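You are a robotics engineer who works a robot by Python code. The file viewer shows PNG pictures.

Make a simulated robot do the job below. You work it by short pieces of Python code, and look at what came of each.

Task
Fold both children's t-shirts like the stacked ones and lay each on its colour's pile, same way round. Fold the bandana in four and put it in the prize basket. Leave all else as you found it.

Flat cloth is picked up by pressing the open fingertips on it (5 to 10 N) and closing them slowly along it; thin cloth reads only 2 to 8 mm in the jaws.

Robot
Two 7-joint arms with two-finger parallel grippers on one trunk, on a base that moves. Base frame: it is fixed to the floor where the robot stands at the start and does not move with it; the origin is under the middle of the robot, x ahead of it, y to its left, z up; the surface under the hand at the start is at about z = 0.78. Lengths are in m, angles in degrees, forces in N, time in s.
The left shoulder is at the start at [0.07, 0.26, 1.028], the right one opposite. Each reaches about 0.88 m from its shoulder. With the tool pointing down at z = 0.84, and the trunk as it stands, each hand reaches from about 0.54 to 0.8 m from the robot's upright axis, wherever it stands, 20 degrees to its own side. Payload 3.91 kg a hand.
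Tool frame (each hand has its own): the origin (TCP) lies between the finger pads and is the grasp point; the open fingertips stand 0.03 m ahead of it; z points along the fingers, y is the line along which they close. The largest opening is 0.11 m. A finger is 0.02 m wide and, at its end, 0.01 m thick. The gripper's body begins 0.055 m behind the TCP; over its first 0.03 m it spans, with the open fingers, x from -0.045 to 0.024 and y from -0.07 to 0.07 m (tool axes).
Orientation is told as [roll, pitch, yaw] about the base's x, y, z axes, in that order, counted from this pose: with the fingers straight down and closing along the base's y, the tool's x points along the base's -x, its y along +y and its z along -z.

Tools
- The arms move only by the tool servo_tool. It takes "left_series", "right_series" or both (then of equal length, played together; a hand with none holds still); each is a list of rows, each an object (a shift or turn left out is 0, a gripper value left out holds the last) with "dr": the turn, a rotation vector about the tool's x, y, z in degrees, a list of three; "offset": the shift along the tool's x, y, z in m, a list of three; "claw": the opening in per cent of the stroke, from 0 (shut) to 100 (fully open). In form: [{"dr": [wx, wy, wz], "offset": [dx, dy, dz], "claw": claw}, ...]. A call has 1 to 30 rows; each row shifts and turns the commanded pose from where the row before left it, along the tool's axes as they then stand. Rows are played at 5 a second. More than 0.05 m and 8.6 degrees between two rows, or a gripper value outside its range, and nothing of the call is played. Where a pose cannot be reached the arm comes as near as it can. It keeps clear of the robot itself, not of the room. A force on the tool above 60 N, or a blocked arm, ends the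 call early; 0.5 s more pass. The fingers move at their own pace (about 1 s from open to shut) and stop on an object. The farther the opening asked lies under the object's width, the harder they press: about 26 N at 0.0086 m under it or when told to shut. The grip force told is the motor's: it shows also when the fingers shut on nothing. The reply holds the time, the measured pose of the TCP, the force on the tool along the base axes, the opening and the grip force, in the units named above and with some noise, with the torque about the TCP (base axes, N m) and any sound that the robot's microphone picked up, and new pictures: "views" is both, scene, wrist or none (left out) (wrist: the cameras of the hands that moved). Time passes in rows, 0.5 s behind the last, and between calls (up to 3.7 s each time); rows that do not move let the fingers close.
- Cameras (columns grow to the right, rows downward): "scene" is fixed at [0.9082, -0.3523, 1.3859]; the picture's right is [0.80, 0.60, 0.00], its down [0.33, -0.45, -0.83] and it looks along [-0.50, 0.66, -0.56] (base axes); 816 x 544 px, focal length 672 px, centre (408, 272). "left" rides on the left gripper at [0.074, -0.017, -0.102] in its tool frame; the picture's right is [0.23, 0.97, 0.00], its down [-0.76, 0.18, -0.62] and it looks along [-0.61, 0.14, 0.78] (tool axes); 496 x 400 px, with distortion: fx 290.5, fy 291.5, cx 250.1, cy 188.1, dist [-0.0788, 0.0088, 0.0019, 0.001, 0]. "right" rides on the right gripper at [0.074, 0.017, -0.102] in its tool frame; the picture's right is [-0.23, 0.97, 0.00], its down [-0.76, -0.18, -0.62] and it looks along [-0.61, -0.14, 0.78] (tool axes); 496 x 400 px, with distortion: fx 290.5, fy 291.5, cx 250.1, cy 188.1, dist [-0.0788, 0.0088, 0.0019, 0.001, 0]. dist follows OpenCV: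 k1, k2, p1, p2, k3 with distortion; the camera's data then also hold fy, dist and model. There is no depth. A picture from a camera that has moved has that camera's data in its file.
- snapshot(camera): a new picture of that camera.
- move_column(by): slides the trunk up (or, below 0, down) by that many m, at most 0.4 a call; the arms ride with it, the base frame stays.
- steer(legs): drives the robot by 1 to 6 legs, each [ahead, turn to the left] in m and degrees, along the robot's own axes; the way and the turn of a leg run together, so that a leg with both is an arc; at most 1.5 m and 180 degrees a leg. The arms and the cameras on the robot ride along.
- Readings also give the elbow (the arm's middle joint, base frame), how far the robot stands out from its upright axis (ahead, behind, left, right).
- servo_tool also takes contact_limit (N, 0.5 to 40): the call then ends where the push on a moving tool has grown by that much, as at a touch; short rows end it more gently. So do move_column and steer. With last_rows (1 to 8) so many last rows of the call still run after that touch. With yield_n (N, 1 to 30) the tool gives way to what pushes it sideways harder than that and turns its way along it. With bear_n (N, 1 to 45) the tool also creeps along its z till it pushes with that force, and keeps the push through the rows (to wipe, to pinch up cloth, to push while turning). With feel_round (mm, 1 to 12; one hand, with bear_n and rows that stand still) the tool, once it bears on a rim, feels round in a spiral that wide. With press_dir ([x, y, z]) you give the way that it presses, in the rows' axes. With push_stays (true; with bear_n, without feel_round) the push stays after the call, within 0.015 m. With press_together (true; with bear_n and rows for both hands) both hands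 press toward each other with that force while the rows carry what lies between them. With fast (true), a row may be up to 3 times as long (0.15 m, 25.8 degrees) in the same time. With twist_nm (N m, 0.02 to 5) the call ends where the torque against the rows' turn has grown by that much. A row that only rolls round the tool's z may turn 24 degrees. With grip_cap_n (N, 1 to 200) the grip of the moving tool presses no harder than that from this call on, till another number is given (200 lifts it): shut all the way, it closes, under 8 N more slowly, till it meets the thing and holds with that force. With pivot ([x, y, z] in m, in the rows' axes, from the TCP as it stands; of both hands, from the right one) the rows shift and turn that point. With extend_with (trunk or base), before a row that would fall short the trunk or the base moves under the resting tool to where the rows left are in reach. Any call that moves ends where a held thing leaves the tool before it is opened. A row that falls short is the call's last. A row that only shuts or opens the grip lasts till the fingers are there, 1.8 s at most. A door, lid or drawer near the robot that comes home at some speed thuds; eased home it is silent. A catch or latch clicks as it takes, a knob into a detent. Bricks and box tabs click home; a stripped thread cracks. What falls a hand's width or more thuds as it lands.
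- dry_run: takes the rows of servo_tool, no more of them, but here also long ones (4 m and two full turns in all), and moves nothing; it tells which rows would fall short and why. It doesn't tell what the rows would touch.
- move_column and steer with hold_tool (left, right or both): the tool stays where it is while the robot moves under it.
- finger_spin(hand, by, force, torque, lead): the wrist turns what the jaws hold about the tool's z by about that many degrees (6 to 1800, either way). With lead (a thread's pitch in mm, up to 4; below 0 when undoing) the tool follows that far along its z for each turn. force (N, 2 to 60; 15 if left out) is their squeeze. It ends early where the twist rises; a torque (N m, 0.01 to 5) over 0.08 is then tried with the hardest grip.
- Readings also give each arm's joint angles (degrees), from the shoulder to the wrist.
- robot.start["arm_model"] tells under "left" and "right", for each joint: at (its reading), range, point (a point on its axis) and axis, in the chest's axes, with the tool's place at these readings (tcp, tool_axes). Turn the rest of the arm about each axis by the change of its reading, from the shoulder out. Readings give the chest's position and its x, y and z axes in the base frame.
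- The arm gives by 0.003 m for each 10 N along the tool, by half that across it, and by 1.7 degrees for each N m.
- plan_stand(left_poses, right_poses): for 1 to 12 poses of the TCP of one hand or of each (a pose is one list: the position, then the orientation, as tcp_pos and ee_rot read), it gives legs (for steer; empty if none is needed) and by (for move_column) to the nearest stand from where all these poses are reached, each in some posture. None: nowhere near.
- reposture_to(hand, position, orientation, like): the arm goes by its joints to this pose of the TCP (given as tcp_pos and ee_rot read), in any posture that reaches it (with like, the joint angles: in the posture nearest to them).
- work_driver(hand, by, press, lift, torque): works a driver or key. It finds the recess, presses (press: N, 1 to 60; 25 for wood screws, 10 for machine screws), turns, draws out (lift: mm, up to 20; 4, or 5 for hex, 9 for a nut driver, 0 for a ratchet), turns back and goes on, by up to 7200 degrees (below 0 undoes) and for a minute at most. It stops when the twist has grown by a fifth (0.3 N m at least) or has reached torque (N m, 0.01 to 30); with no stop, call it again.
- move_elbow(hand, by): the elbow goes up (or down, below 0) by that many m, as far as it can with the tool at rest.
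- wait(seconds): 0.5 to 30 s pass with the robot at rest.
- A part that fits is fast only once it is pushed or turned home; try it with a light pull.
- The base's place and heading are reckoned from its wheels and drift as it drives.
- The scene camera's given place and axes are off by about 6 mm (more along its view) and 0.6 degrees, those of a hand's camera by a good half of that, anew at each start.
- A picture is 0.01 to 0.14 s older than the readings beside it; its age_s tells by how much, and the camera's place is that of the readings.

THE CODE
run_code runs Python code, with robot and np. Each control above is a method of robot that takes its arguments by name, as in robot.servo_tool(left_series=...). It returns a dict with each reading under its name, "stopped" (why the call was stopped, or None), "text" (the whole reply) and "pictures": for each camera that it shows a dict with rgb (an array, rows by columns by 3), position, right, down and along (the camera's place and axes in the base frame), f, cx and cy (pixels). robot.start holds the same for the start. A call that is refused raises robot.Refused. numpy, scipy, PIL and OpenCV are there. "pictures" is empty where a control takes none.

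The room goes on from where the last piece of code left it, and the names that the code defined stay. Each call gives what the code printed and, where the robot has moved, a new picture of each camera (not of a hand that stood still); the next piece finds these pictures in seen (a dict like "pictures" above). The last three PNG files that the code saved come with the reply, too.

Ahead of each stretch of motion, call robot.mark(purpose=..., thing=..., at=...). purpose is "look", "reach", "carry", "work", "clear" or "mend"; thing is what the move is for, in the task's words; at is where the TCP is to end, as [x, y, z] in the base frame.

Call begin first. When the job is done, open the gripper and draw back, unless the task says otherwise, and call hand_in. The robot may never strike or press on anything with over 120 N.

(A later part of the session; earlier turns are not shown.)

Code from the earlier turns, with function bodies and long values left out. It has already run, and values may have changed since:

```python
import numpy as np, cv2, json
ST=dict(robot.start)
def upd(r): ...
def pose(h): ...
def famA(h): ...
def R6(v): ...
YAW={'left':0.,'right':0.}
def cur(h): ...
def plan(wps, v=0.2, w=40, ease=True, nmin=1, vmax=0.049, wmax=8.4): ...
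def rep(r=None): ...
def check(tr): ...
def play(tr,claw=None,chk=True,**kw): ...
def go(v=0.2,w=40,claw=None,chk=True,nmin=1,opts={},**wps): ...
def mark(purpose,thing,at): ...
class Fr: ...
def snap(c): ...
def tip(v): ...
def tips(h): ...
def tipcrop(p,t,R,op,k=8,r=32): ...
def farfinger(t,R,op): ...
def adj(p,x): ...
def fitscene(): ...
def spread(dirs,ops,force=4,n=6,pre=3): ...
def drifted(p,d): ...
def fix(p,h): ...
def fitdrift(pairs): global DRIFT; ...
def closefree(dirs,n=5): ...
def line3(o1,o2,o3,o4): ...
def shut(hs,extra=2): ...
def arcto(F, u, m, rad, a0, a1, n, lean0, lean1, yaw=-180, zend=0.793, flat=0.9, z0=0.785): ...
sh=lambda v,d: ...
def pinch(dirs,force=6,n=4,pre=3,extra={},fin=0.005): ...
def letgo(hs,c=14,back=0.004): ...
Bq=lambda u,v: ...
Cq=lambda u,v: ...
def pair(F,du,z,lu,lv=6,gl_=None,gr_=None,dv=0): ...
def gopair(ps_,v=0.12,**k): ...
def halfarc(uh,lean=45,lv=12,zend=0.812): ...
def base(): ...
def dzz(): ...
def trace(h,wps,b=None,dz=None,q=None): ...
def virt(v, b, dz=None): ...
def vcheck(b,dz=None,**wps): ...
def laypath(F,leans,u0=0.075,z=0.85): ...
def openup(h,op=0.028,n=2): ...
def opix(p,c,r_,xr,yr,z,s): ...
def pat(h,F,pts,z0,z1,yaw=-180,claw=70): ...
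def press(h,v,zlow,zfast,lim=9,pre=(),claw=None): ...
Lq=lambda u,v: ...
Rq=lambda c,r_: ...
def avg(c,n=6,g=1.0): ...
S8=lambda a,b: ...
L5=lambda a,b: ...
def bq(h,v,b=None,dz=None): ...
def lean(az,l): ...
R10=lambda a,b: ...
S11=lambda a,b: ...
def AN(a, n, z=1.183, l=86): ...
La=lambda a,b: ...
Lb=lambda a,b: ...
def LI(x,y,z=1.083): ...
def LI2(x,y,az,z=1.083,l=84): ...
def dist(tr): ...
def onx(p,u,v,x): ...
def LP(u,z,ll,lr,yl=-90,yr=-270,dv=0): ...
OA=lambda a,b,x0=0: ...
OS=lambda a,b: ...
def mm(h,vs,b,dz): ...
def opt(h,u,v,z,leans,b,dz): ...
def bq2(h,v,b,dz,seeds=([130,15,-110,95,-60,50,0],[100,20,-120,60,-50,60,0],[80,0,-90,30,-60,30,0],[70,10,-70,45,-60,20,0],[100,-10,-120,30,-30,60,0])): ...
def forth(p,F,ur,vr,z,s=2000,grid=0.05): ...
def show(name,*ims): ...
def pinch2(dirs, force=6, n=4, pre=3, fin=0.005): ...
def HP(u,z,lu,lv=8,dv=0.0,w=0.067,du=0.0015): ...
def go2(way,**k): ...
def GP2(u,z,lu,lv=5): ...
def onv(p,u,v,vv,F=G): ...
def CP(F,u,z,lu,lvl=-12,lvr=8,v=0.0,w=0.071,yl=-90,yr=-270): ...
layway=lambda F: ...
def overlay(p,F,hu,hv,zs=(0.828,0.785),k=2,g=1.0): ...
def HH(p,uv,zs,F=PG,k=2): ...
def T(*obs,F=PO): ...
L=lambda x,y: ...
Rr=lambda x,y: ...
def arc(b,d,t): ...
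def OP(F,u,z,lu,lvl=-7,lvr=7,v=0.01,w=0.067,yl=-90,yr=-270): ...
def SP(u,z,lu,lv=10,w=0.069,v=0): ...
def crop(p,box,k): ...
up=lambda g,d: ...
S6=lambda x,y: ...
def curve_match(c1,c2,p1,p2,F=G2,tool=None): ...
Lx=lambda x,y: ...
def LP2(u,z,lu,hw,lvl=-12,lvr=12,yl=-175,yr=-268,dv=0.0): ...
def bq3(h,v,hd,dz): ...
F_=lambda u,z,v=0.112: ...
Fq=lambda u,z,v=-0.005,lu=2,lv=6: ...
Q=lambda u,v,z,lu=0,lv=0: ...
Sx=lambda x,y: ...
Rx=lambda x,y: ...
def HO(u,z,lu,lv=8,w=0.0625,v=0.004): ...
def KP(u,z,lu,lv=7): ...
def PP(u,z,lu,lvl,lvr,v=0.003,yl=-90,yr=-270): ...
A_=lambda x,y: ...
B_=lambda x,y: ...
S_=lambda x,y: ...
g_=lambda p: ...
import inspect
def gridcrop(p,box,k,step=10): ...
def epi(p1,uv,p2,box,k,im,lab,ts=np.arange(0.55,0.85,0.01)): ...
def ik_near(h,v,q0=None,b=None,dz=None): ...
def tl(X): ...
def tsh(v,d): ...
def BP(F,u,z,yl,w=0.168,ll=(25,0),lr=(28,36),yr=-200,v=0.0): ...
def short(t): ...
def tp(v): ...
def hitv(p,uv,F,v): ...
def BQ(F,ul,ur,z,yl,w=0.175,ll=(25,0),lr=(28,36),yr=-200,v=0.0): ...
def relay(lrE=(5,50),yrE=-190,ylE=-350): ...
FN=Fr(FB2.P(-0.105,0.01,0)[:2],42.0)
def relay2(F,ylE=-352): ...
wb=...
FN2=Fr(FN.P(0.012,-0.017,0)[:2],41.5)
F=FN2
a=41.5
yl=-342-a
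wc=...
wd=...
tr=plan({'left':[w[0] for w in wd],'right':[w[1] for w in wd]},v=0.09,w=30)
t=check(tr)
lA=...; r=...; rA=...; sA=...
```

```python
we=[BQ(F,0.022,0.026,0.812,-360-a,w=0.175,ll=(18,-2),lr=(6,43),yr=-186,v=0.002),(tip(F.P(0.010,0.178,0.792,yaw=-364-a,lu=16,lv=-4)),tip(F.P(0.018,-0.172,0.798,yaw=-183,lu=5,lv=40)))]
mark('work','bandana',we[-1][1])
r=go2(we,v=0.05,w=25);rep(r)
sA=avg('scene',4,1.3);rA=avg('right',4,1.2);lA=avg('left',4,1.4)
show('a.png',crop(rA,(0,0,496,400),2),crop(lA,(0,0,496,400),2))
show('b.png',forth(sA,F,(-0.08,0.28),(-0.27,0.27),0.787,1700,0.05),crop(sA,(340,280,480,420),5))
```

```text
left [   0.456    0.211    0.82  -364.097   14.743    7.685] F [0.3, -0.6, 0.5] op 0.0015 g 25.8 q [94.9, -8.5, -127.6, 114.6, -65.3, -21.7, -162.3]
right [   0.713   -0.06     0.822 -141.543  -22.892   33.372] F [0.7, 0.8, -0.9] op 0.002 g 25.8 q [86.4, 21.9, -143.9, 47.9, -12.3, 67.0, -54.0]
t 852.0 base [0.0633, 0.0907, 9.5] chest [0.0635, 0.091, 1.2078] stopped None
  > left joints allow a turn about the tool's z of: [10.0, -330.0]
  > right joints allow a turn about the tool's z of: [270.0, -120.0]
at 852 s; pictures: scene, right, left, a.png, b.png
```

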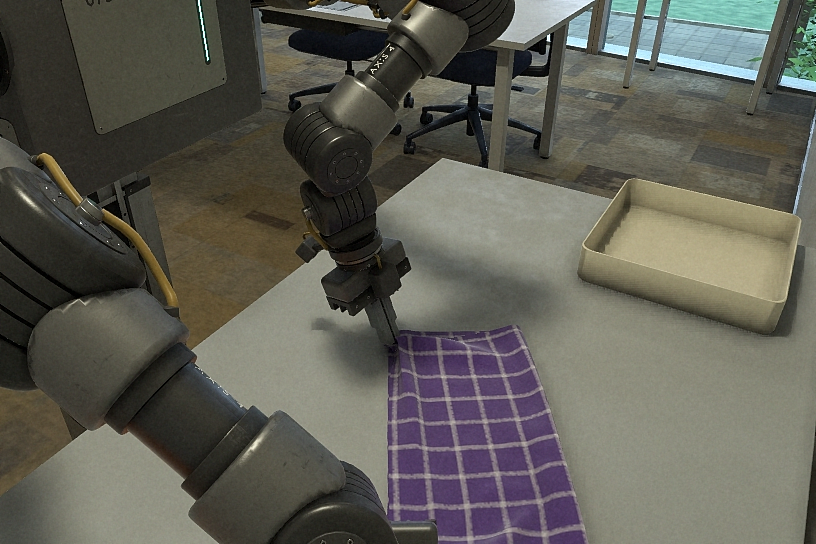

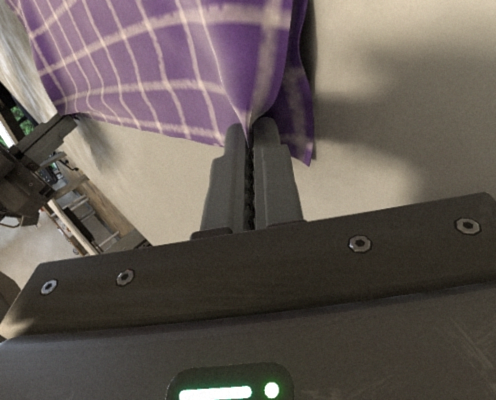

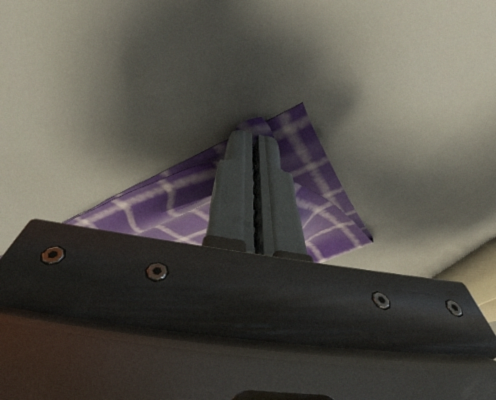

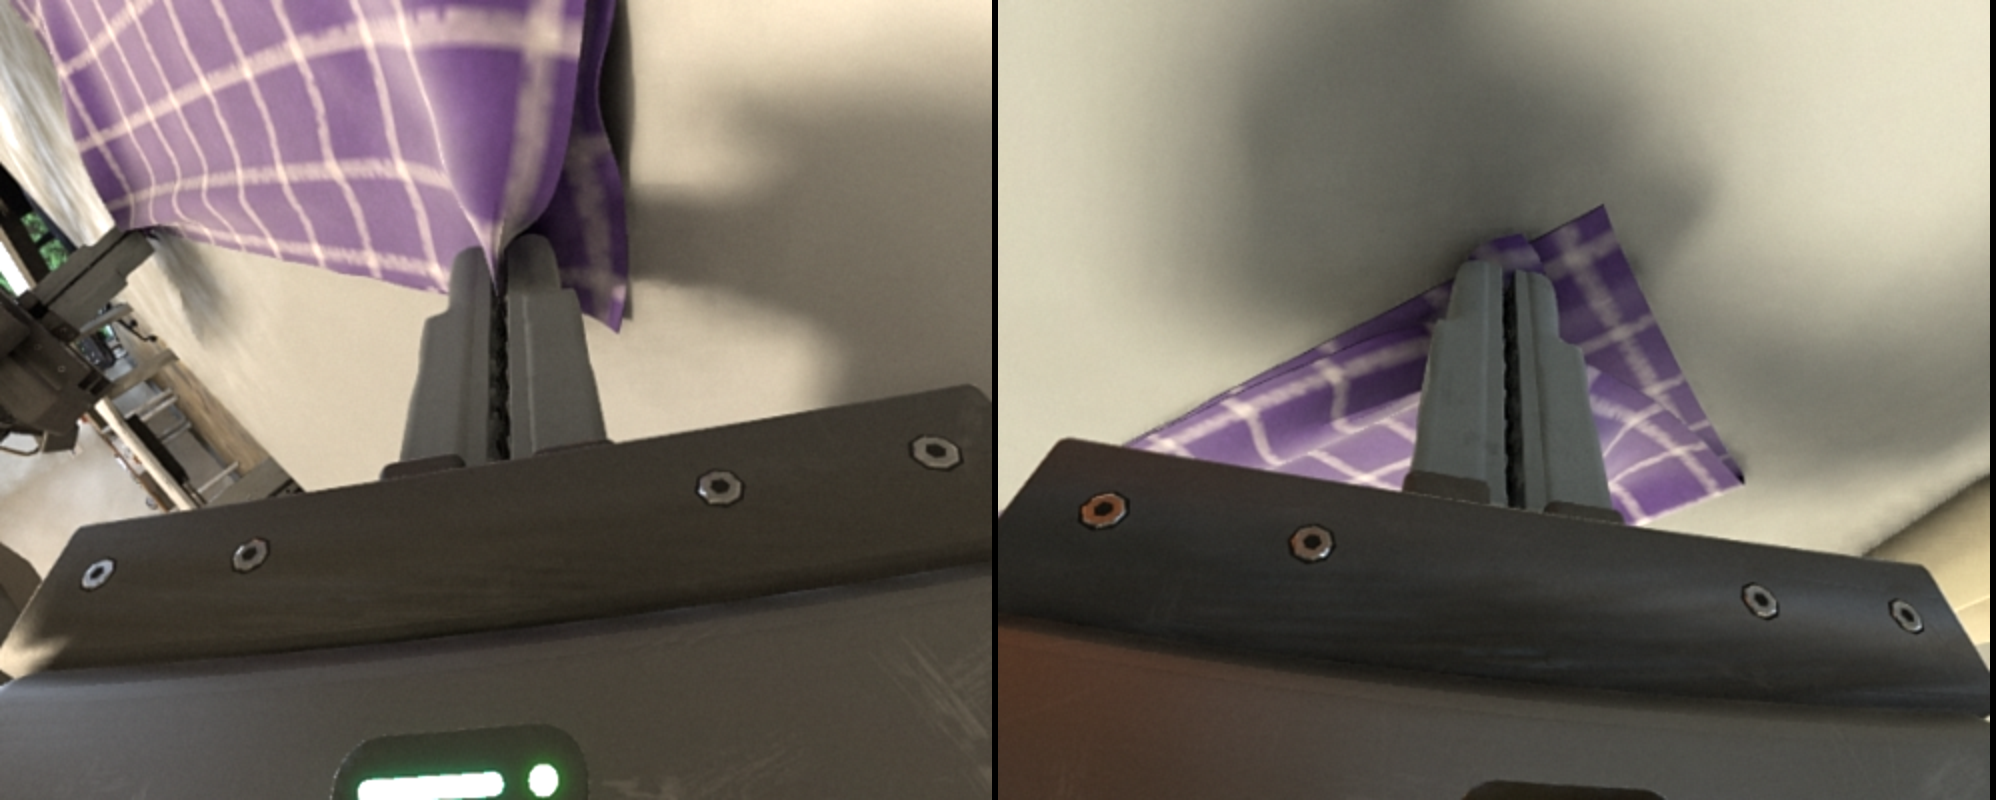

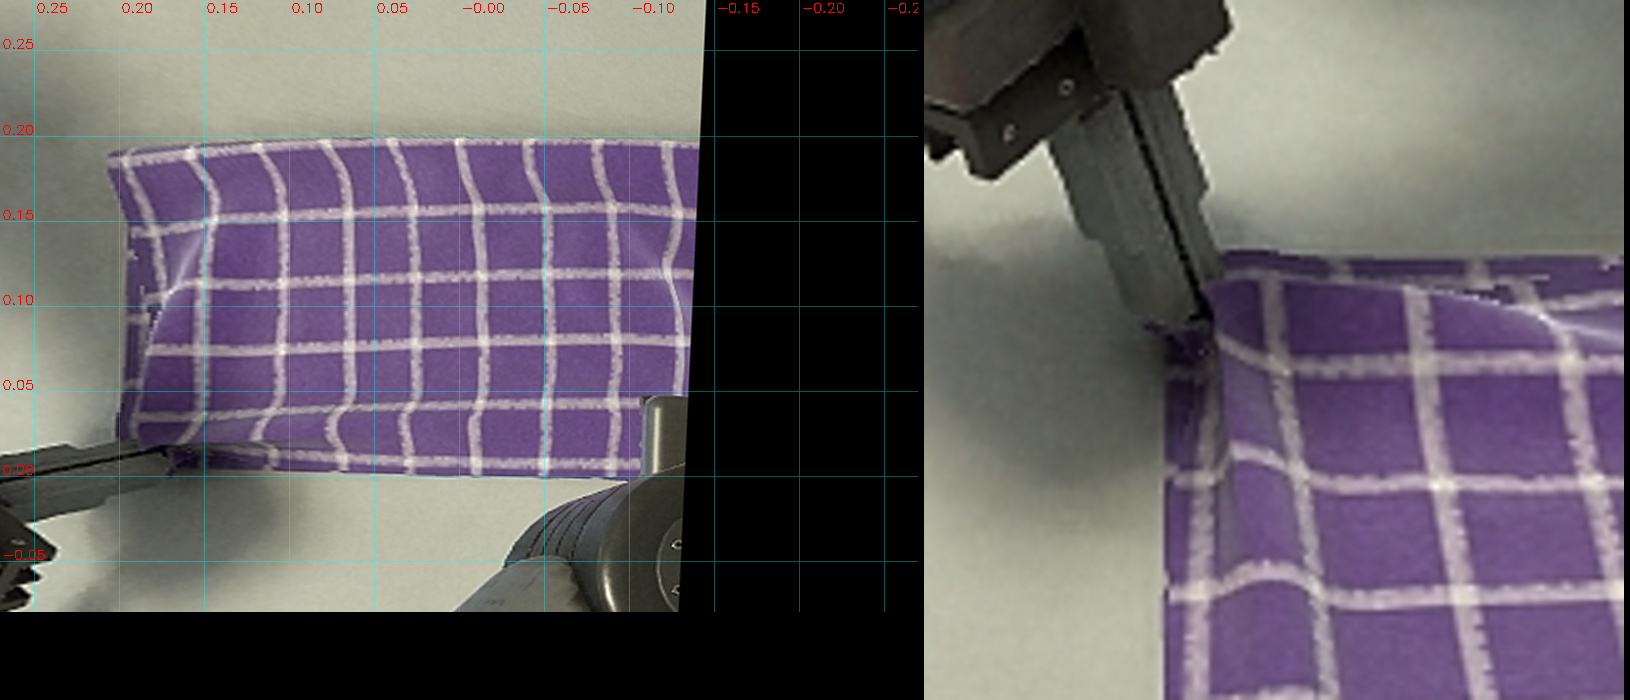

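```python
gl,gr=cur('left'),cur('right')
def back(v,d,dz=0): v=np.array(v,float);v[:3]-=d*R6(v)[:,2];v[2]+=dz;return v
mark('clear','bandana',back(gr,0.06,0.02))
letgo(['left','right'],c=14,back=0.004)
r=go(left=[back(gl,0.03),back(gl,0.07,0.01)],right=[back(gr,0.035,-0.004),back(gr,0.06,0.02)],v=0.08);rep(r)
sA=avg('scene',4,1.3);rA=avg('right',4,1.2);lA=avg('left',4,1.4)
show('a.png',crop(rA,(0,0,496,400),2),crop(lA,(0,0,496,400),2))
show('b.png',forth(sA,F,(-0.08,0.28),(-0.27,0.27),0.785,1700,0.05),forth(rA,F,(-0.08,0.28),(-0.27,0.27),0.785,1700,0.05))
```

```text
left [   0.438    0.202    0.898 -364.097   14.743    7.685] F [0.3, -0.6, 0.5] op 0.0155 g 0.0 q [104.7, -9.0, -119.7, 124.4, -69.6, -13.9, -153.4]
right [   0.735   -0.092    0.887 -141.543  -22.892   33.372] F [0.3, 1.1, -1.3] op 0.015 g 0.2 q [92.1, 23.5, -143.8, 45.5, -22.4, 74.2, -61.5]
t 854.5 base [0.0633, 0.0907, 9.5] chest [0.0635, 0.0909, 1.2097] stopped None
  > left joints allow a turn about the tool's z of: [20.0, -320.0]
  > right joints allow a turn about the tool's z of: [270.0, -110.0]
at 855 s; pictures: scene, right, left, a.png, b.png
```

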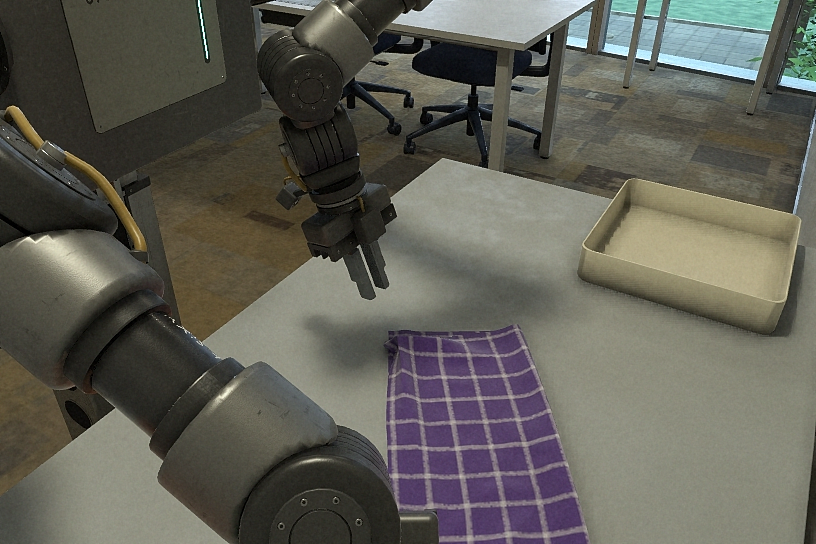

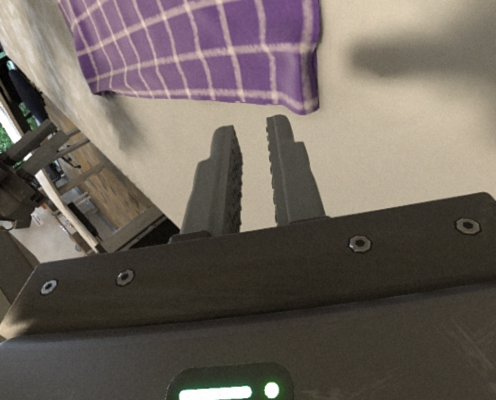

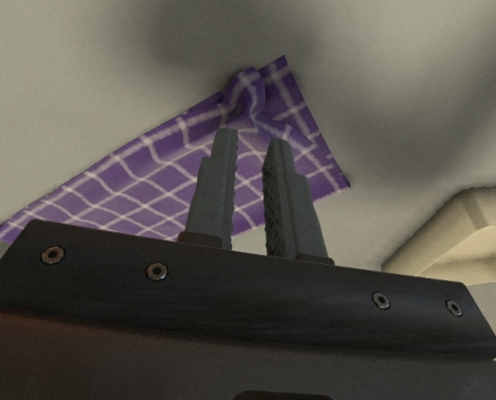

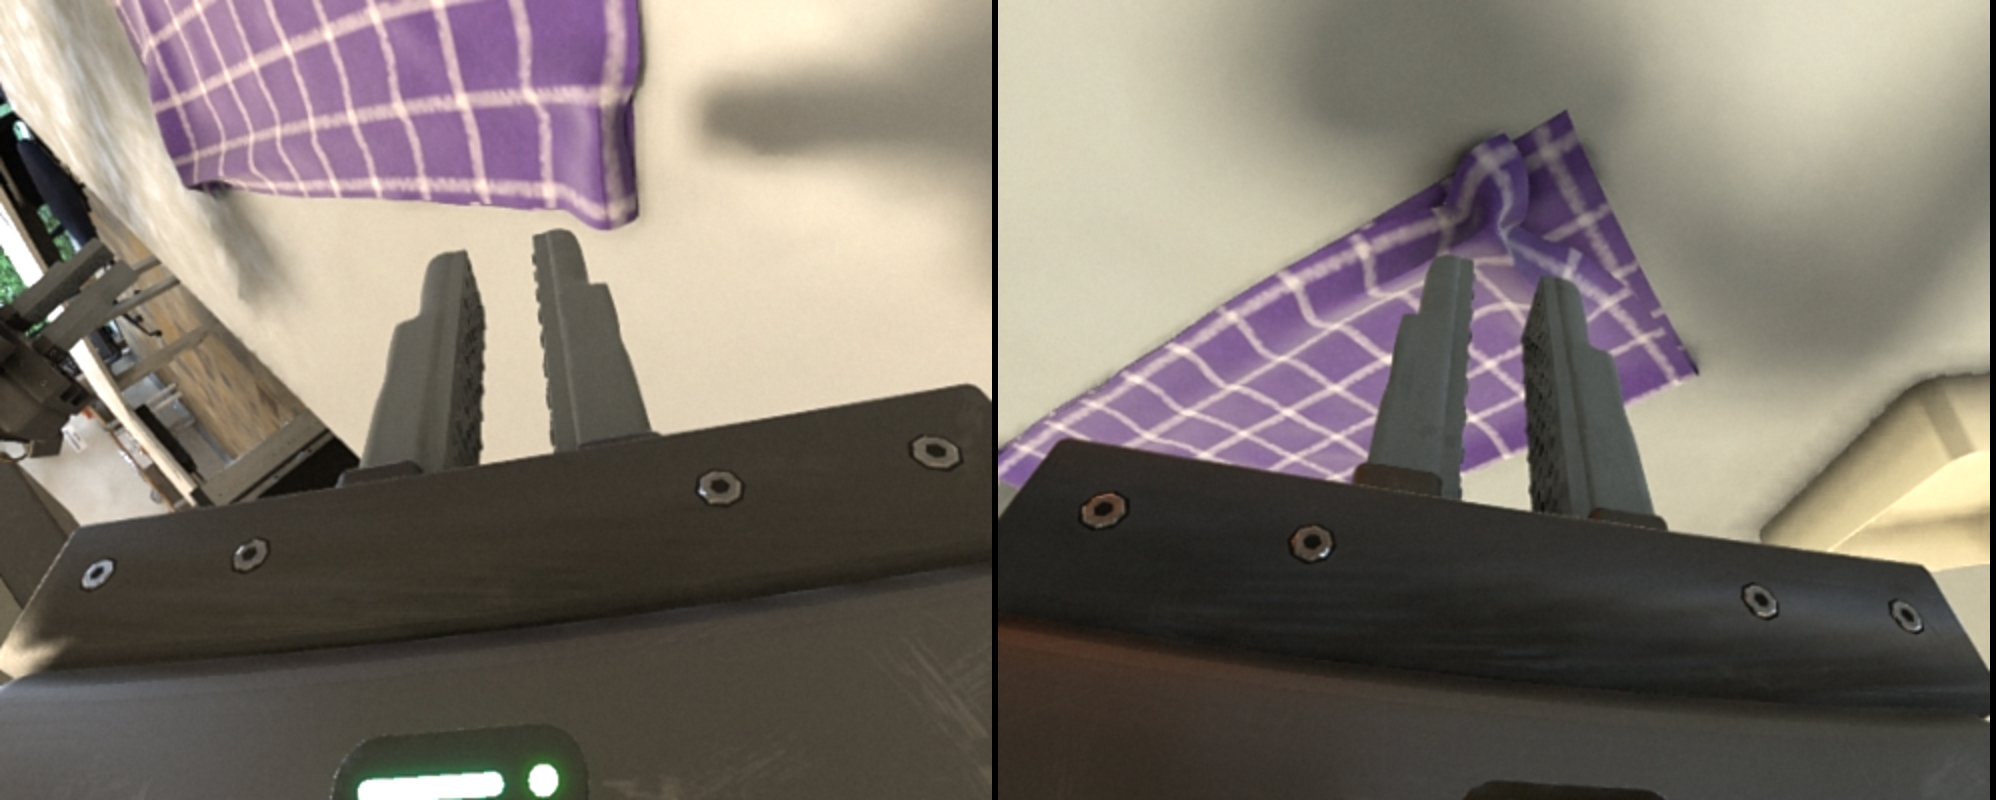

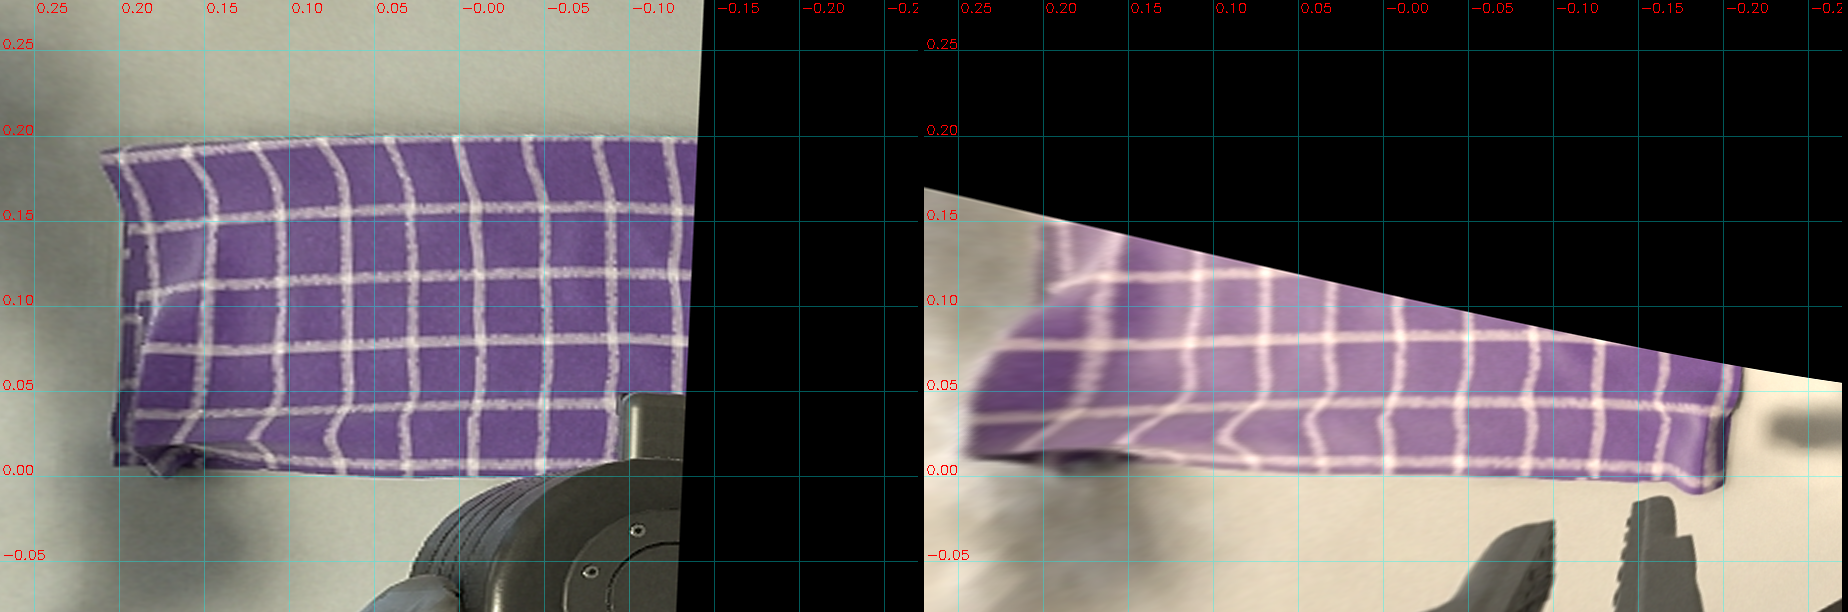

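```python
lA=avg('left',12,2.0);sA=avg('scene',12,1.6)
show('a.png',gridcrop(lA,(180,40,330,180),7),gridcrop(sA,(375,320,445,390),12))
show('b.png',gridcrop(rA,(240,0,350,130),8))
```

```text
at 855 s; pictures: a.png, b.png
```

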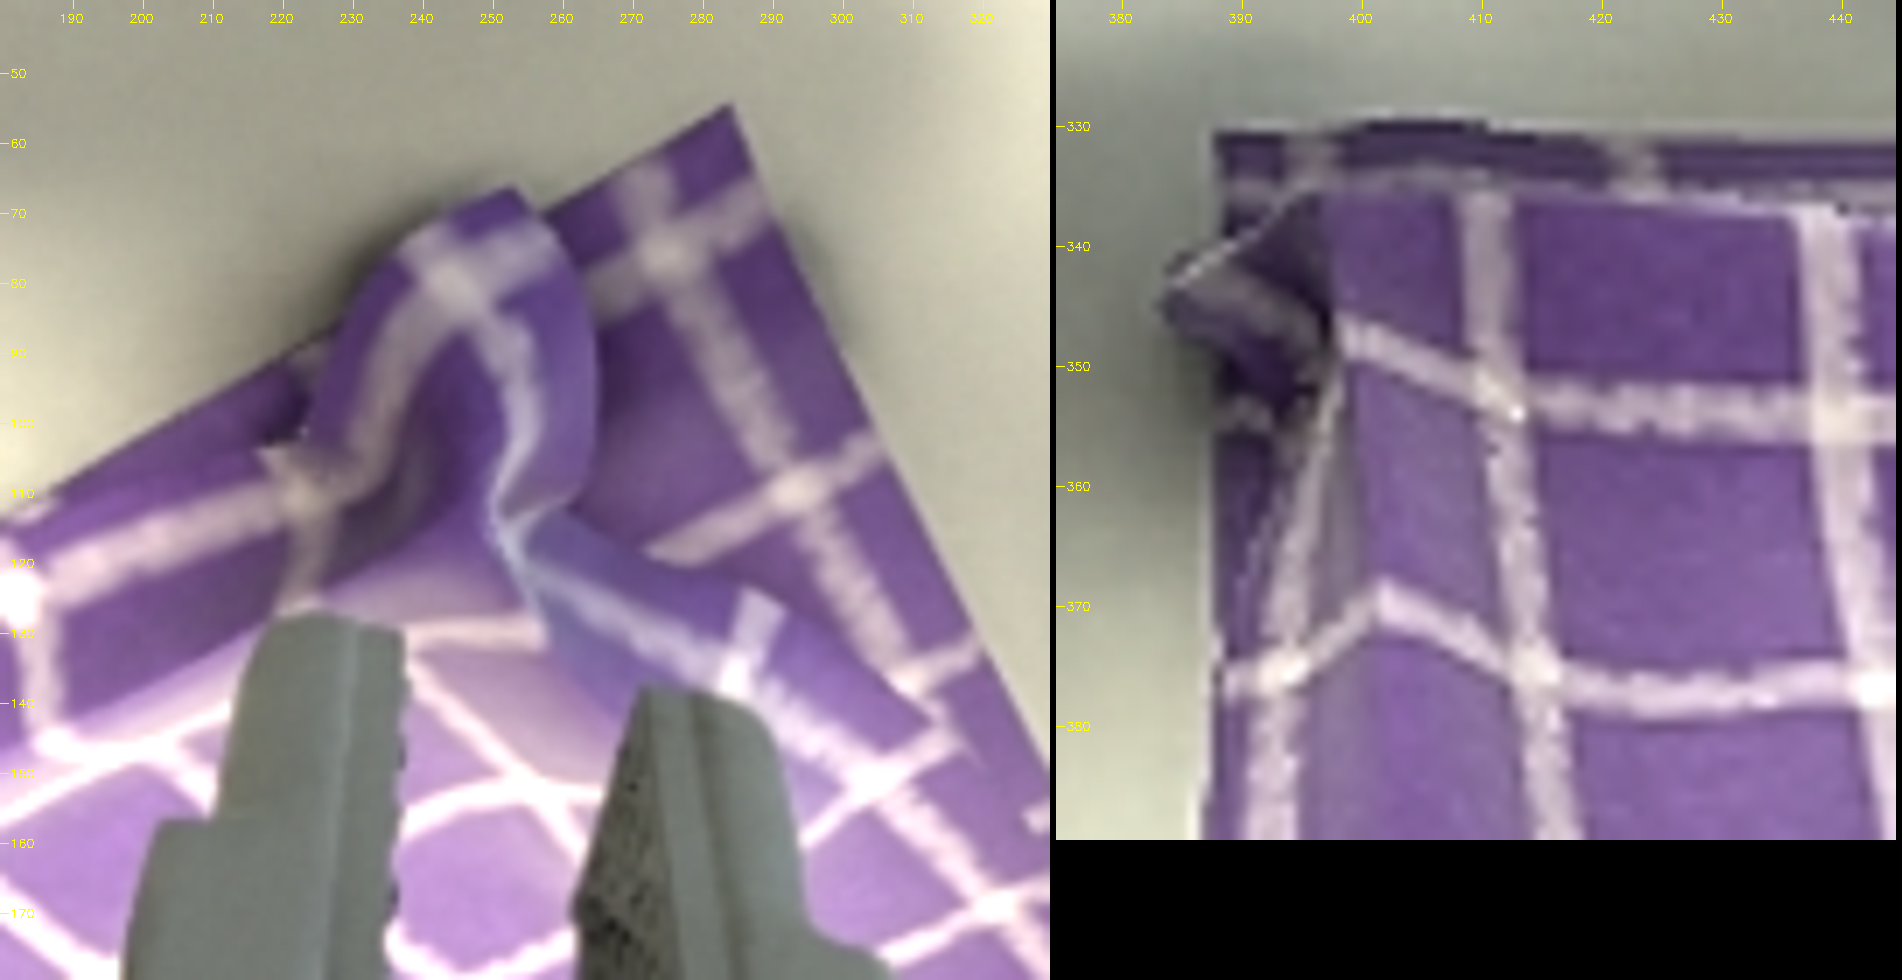

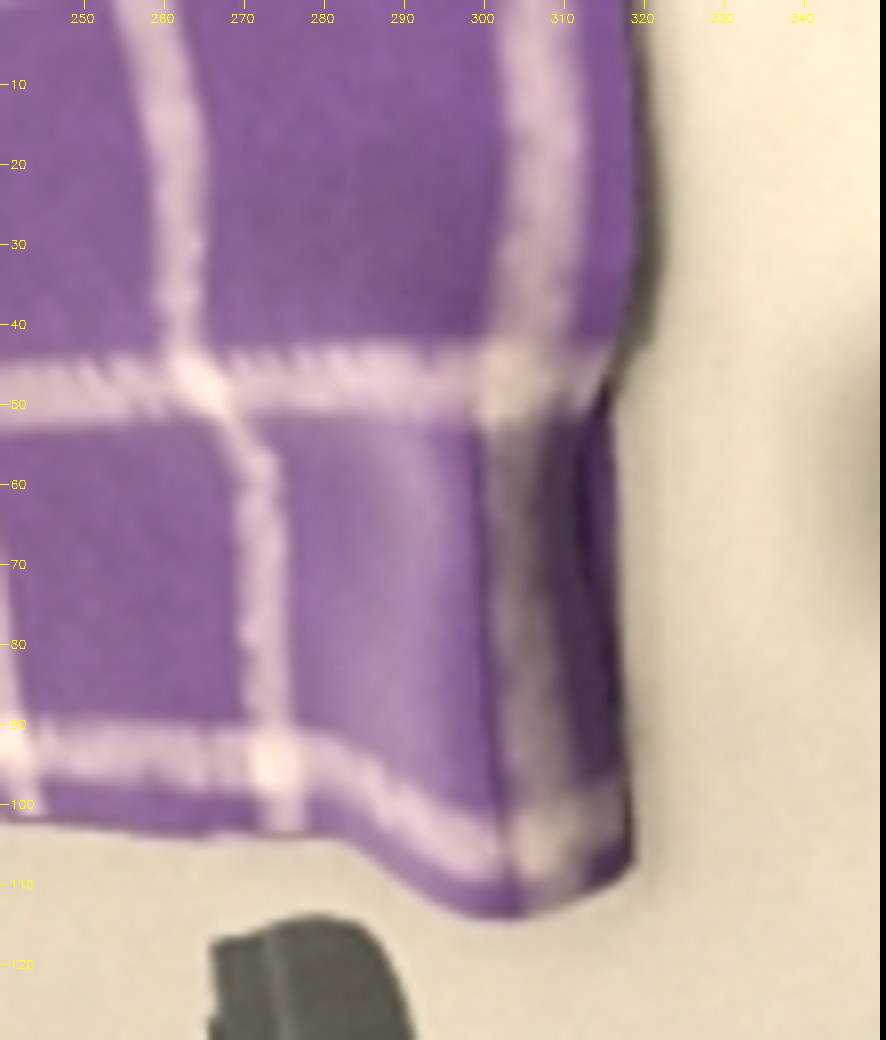

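```python
F=FN2;b0=base();dz0=dzz()
UN,UF=0.025,0.172
def SF(v,z,lu=0,lv=0,un=None,uf=None,dv=0,lur=None):
    return tip(F.P(UF if uf is None else uf,v+dv,z,yaw=-180,lu=lu,lv=lv)),tip(F.P(UN if un is None else un,v-dv,z,yaw=-360,lu=lu if lur is None else lur,lv=lv))
for d,t in [(0.07,-22),(0.09,-22),(0.09,-26),(0.11,-24)]:
    b=arc(b0,d,t);print(d,t,np.round(b,3),[[bq2(h,p,b,dz0) for h,p in zip(('left','right'),SF(-0.19,0.785,lu))] for lu in (8,)])
b1=arc(b0,0.09,-24)
for d,t in [(-0.10,20),(-0.14,20),(-0.10,28),(-0.14,28),(-0.18,24),(-0.18,30)]:
    b=arc(b1,d,t);print(d,t,np.round(b,3),[[bq2(h,p,b,dz0)[0] for h,p in zip(('left','right'),SF(0.18,0.80,lu,lv))] for lu,lv in [(0,-30),(10,-30),(10,-20),(20,-20),(10,-10)]])
```

```text
0.07 -22 [  0.133   0.089 -12.5  ] [[(-3, [83, -15, -146, 24, -56, 36, 19]), (21, [84, -2, -110, 60, -62, 3, 100])]]
0.09 -22 [  0.153   0.088 -12.5  ] [[(12, [85, -11, -135, 34, -61, 24, 19]), (23, [84, 1, -110, 68, -61, 0, 104])]]
0.09 -26 [  0.152   0.085 -16.5  ] [[(19, [86, -1, -124, 45, -65, 13, 19]), (18, [81, -5, -105, 58, -66, -1, 97])]]
0.11 -24 [  0.172   0.086 -14.5  ] [[(19, [86, -2, -122, 49, -65, 10, 22]), (23, [84, 0, -110, 71, -61, -1, 106])]]
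-0.1 20 [0.053 0.095 5.5  ] [[40, -60], [35, -25], [31, -17], [27, -12], [25, 2]]
-0.14 20 [0.014 0.098 5.5  ] [[41, -52], [41, -8], [32, -7], [29, 7], [25, 5]]
-0.1 28 [ 0.054  0.088 13.5  ] [[40, -37], [41, -31], [31, 1], [29, 1], [25, 8]]
-0.14 28 [ 0.014  0.088 13.5  ] [[40, -29], [41, -20], [32, 2], [30, 3], [25, 11]]
-0.18 24 [-0.026  0.095  9.5  ] [[41, -35], [42, 1], [33, 2], [32, 9], [26, 11]]
-0.18 30 [-0.025  0.085 15.5  ] [[40, -18], [42, -5], [33, 7], [32, 9], [26, 15]]
at 855 s; pictures: none, as the robot has not moved
```

```python
b1=arc(b0,0.10,-22)
pre=SF(-0.19,0.875,lu=8)
vp=[virt(p,np.array(b1)) for p in pre];print(np.round(vp,3))
gl,gr=cur('left'),cur('right')
ml=(gl+vp[0])/2;ml[2]=0.93;ml[0]-=0.0;ml[1]+=0.03;mr=(gr+vp[1])/2;mr[2]=0.92
tr=plan({'left':[ml,vp[0]],'right':[mr,vp[1]]},v=0.2,w=70,wmax=16);t=check(tr);print(len(tr['left']),short(t))
print([round(float(np.linalg.norm(a[:3]-b[:3])),3) for a,b in zip(tr['left'],tr['right'])])
for h,p in zip(('left','right'),vp): print(h,ik_near(h,p),ST[h+'_joint angles'])
```

```text
[[   0.695    0.297    0.905 -116.5      3.57     7.159]
 [   0.629    0.165    0.905 -296.5      3.57     7.159]]
19 every row is in reach
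[0.41, 0.394, 0.378, 0.362, 0.346, 0.33, 0.313, 0.296, 0.278, 0.26, 0.242, 0.224, 0.208, 0.192, 0.178, 0.166, 0.156, 0.149, 0.147]
left ([100, -7, -136, 55, -59, 27, -330], np.float64(0.0), np.float64(0.0), 11) [104.7, -9.0, -119.7, 124.4, -69.6, -13.9, -153.4]
right ([94, 4, -107, 79, -67, 4, 112], np.float64(0.0), np.float64(0.0), 17) [92.1, 23.5, -143.8, 45.5, -22.4, 74.2, -61.5]
at 855 s; pictures: scene
```

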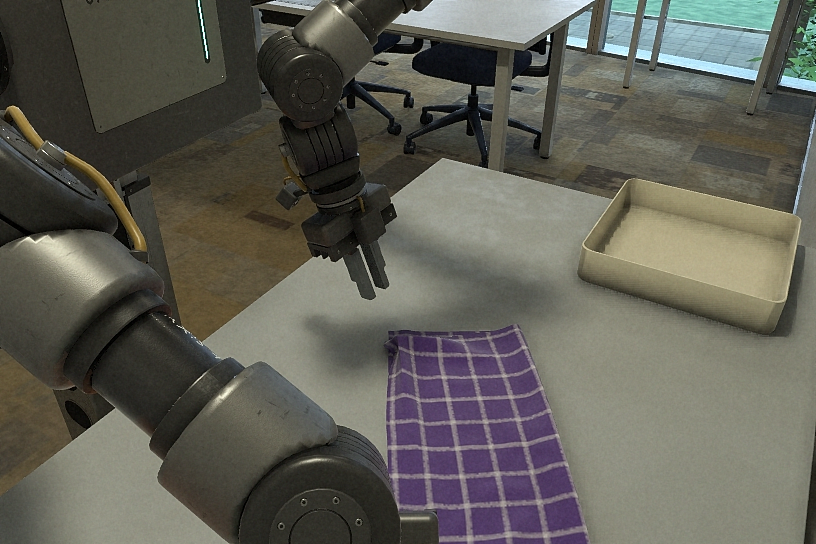

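```python
mark('reach','bandana',pre[1])
r=play(tr,claw={'left':33,'right':33},chk=False,fast=True)
def drive(legs,**k):
    h0=base()[2];r=upd(robot.steer(legs=legs,**k));dh=base()[2]-h0
    if k.get('hold_tool') is None:
        for h in YAW: YAW[h]+=dh
    return r
if not r['stopped']:
    r=drive([[0.10,-22]])
rep(r)
sA=avg('scene',4,1.3);rA=avg('right',6,1.3);lA=avg('left',6,1.3)
show('a.png',crop(rA,(0,0,496,400),2),crop(lA,(0,0,496,400),2))
show('b.png',forth(rA,F,(-0.06,0.26),(-0.28,-0.02),0.785,2400,0.02),forth(lA,F,(-0.06,0.26),(-0.28,-0.02),0.785,2400,0.02))
```

```text
left [   0.826    0.041    0.904 -138.793    5.803    5.213] F [-0.1, -0.5, -0.3] op 0.0366 g 0.0 q [94.7, -5.2, -120.4, 47.1, -72.4, 16.7, 18.3]
right [   0.715   -0.056    0.904 -318.735    6.266    4.837] F [0.8, 0.5, -0.7] op 0.036 g 0.1 q [92.4, 4.1, -103.8, 78.2, -69.8, 1.9, 111.0]
t 861.3 base [0.1613, 0.0878, -12.7] chest [0.1632, 0.0897, 1.209] stopped None
at 861 s; pictures: scene, right, left, a.png, b.png
```

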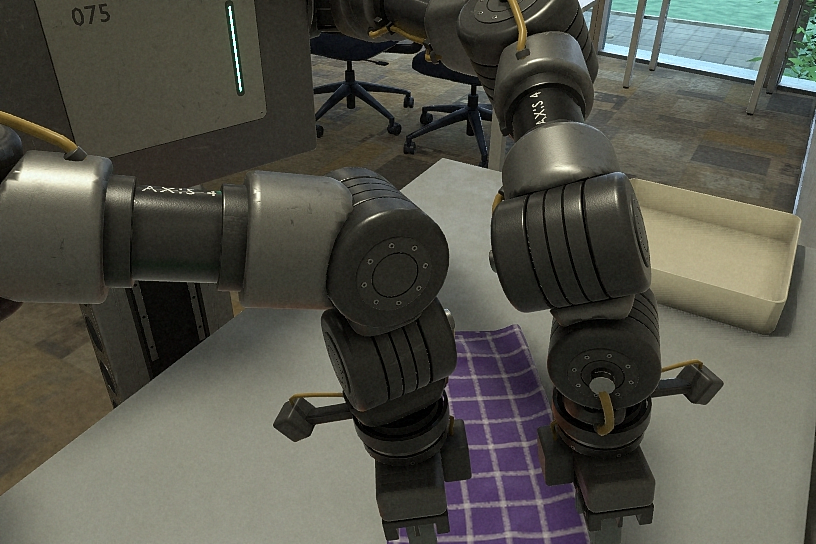

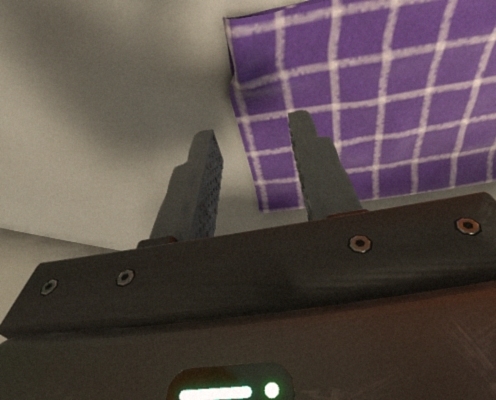

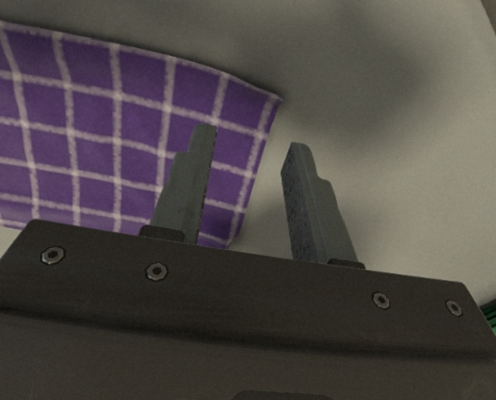

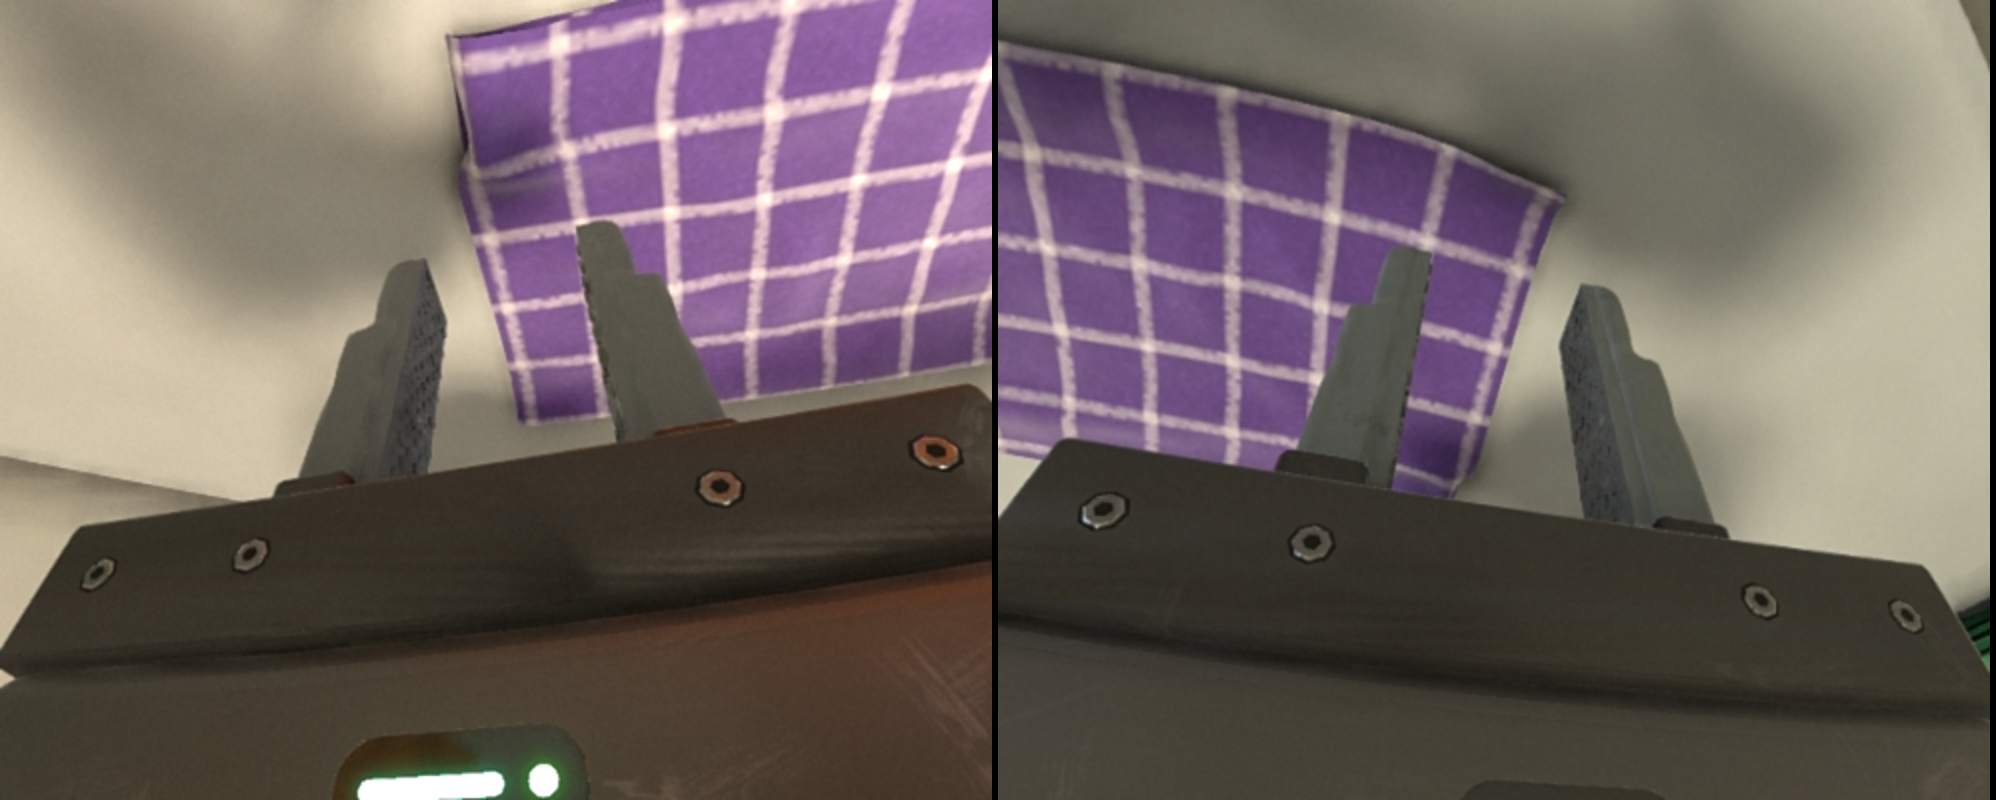

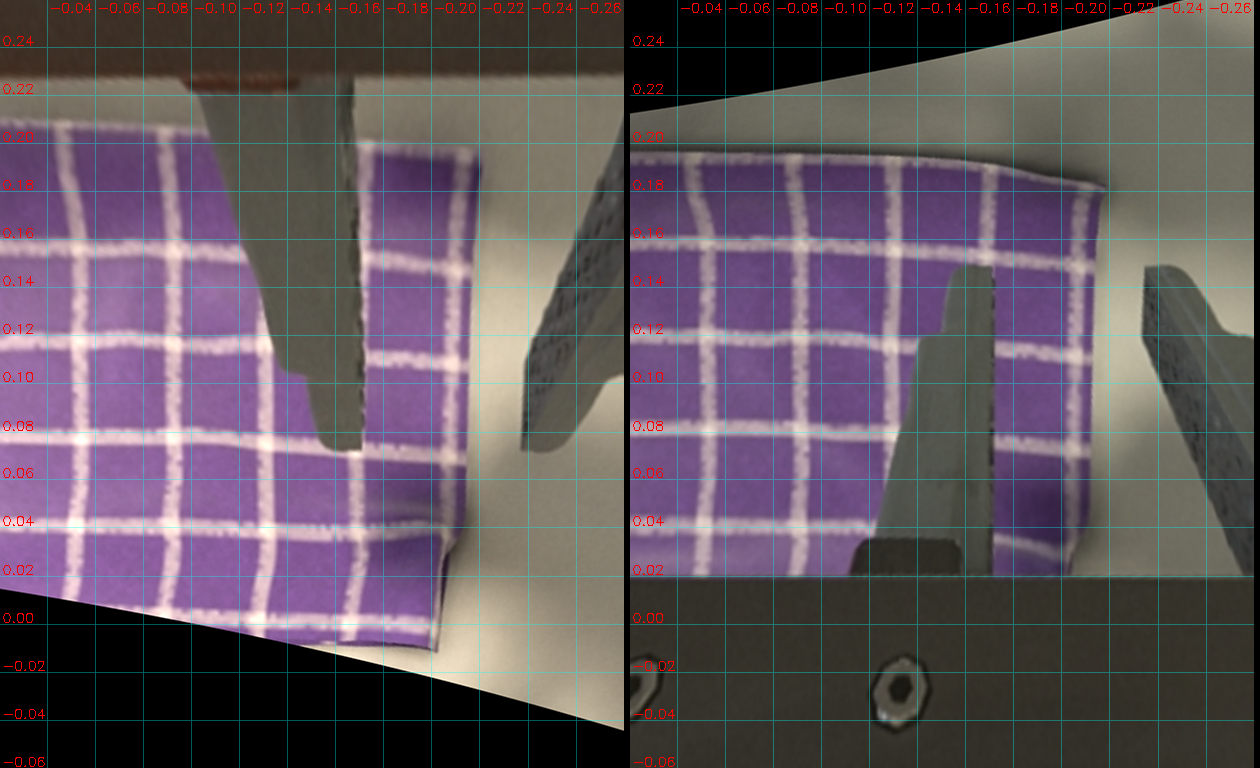

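```python
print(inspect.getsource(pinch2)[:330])
pl=tip(F.P(0.160,-0.2015,0.790,yaw=-183,lu=7));pr=tip(F.P(0.020,-0.1925,0.790,yaw=-363,lu=5))
mark('reach','bandana',pr)
r=go(left=[sh(pl,[0,0,0.025]),pl],right=[sh(pr,[0,0,0.025]),pr],v=0.09,claw={'left':33,'right':30});rep(r)
rA=avg('right',6,1.5);lA=avg('left',6,1.7)
show('a.png',crop(rA,(130,20,380,260),4),crop(lA,(130,20,380,260),4))
```

```text
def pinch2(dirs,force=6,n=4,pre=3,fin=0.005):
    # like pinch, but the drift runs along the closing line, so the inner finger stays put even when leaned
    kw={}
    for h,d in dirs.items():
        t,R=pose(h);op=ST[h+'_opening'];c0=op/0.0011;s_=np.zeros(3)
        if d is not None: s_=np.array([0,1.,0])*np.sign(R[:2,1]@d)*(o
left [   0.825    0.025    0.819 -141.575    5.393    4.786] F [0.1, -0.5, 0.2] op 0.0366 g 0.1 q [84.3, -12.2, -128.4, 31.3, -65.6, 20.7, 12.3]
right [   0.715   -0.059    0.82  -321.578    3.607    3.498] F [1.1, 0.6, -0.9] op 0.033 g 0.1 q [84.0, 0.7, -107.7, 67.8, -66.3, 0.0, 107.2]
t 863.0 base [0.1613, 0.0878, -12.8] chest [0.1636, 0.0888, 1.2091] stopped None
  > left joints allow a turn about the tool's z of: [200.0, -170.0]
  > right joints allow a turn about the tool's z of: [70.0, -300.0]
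at 863 s; pictures: scene, right, left
```

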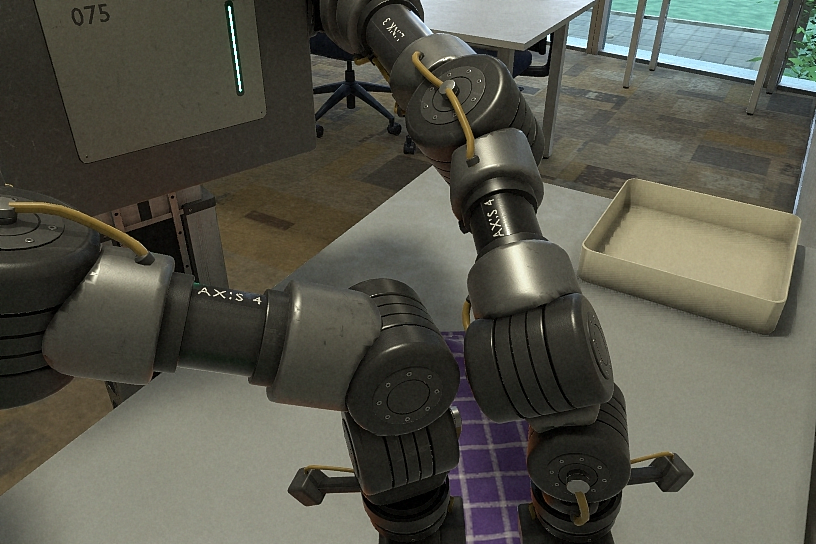

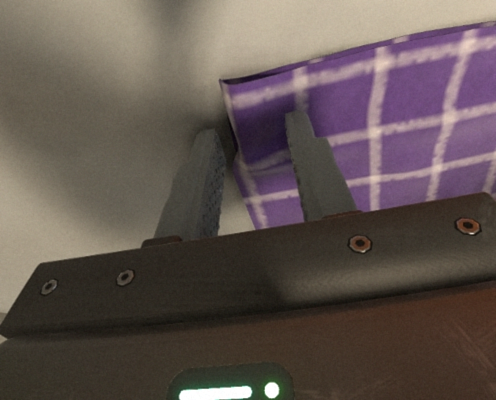

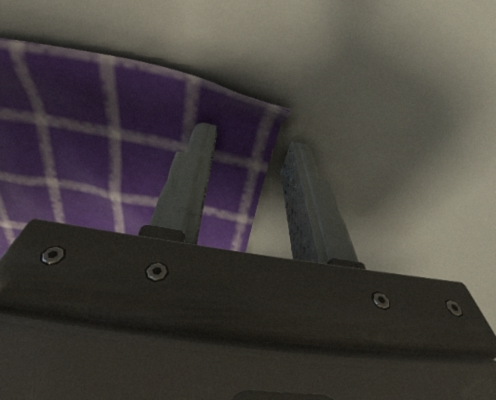

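```python
pl2=tip(F.P(0.160,-0.200,0.7865,yaw=-183,lu=7,lv=3));pr2=tip(F.P(0.020,-0.1905,0.7865,yaw=-363,lu=5,lv=3))
mark('reach','bandana',pr2)
go(left=[pl2],right=[pr2],v=0.03,nmin=2)
r=pinch2({'left':F.v,'right':F.v},force=6,pre=3);rep(r)
for h in('left','right'):print(h,F.inv(tips(h)).round(3),tips(h)[2].round(4))
vl,vr=F.inv(tips('left')),F.inv(tips('right'))
l1=tip(F.P(vl[0],vl[1]+0.008,0.83,yaw=-183,lu=7));r1=tip(F.P(vr[0],vr[1]+0.008,0.83,yaw=-363,lu=5))
mark('work','bandana',r1)
r=go(left=[l1],right=[r1],v=0.07);rep(r)
rA=avg('right',6,1.5);lA=avg('left',6,1.7)
show('a.png',crop(rA,(130,20,380,260),4),crop(lA,(130,20,380,260),4))
```

```text
left [   0.815    0.039    0.812 -141.504    4.41     5.542] F [-0.6, -1.4, 7.1] op 0.0031 g 25.9 q [84.2, -9.1, -125.0, 36.6, -66.8, 16.7, 13.0]
right [   0.706   -0.047    0.812 -321.571    2.199    5.437] F [2.5, 0.2, 6.0] op 0.0026 g 26.1 q [82.6, 0.4, -106.8, 67.6, -66.0, 0.7, 107.1]
t 866.4 base [0.1612, 0.0878, -12.7] chest [0.1623, 0.0889, 1.2091] stopped None
  > left joints allow a turn about the tool's z of: [200.0, -190.0]
  > right joints allow a turn about the tool's z of: [70.0, -300.0]
left [ 0.161 -0.185] 0.7818
right [ 0.022 -0.176] 0.7824
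left [   0.81     0.045    0.857 -141.458    4.963    4.844] F [0.2, -0.6, -0.4] op 0.0029 g 26.2 q [90.1, -2.9, -118.3, 50.7, -70.3, 11.3, 17.6]
right [   0.7     -0.04     0.857 -321.472    3.085    3.35 ] F [1.0, 0.9, -0.5] op 0.0024 g 25.6 q [86.8, 0.5, -103.8, 73.7, -71.4, -0.4, 112.5]
t 868.1 base [0.1612, 0.0878, -12.8] chest [0.1637, 0.0889, 1.209] stopped None
  > left joints allow a turn about the tool's z of: [210.0, -160.0]
  > right joints allow a turn about the tool's z of: [60.0, -310.0]
at 868 s; pictures: scene, right, left
```

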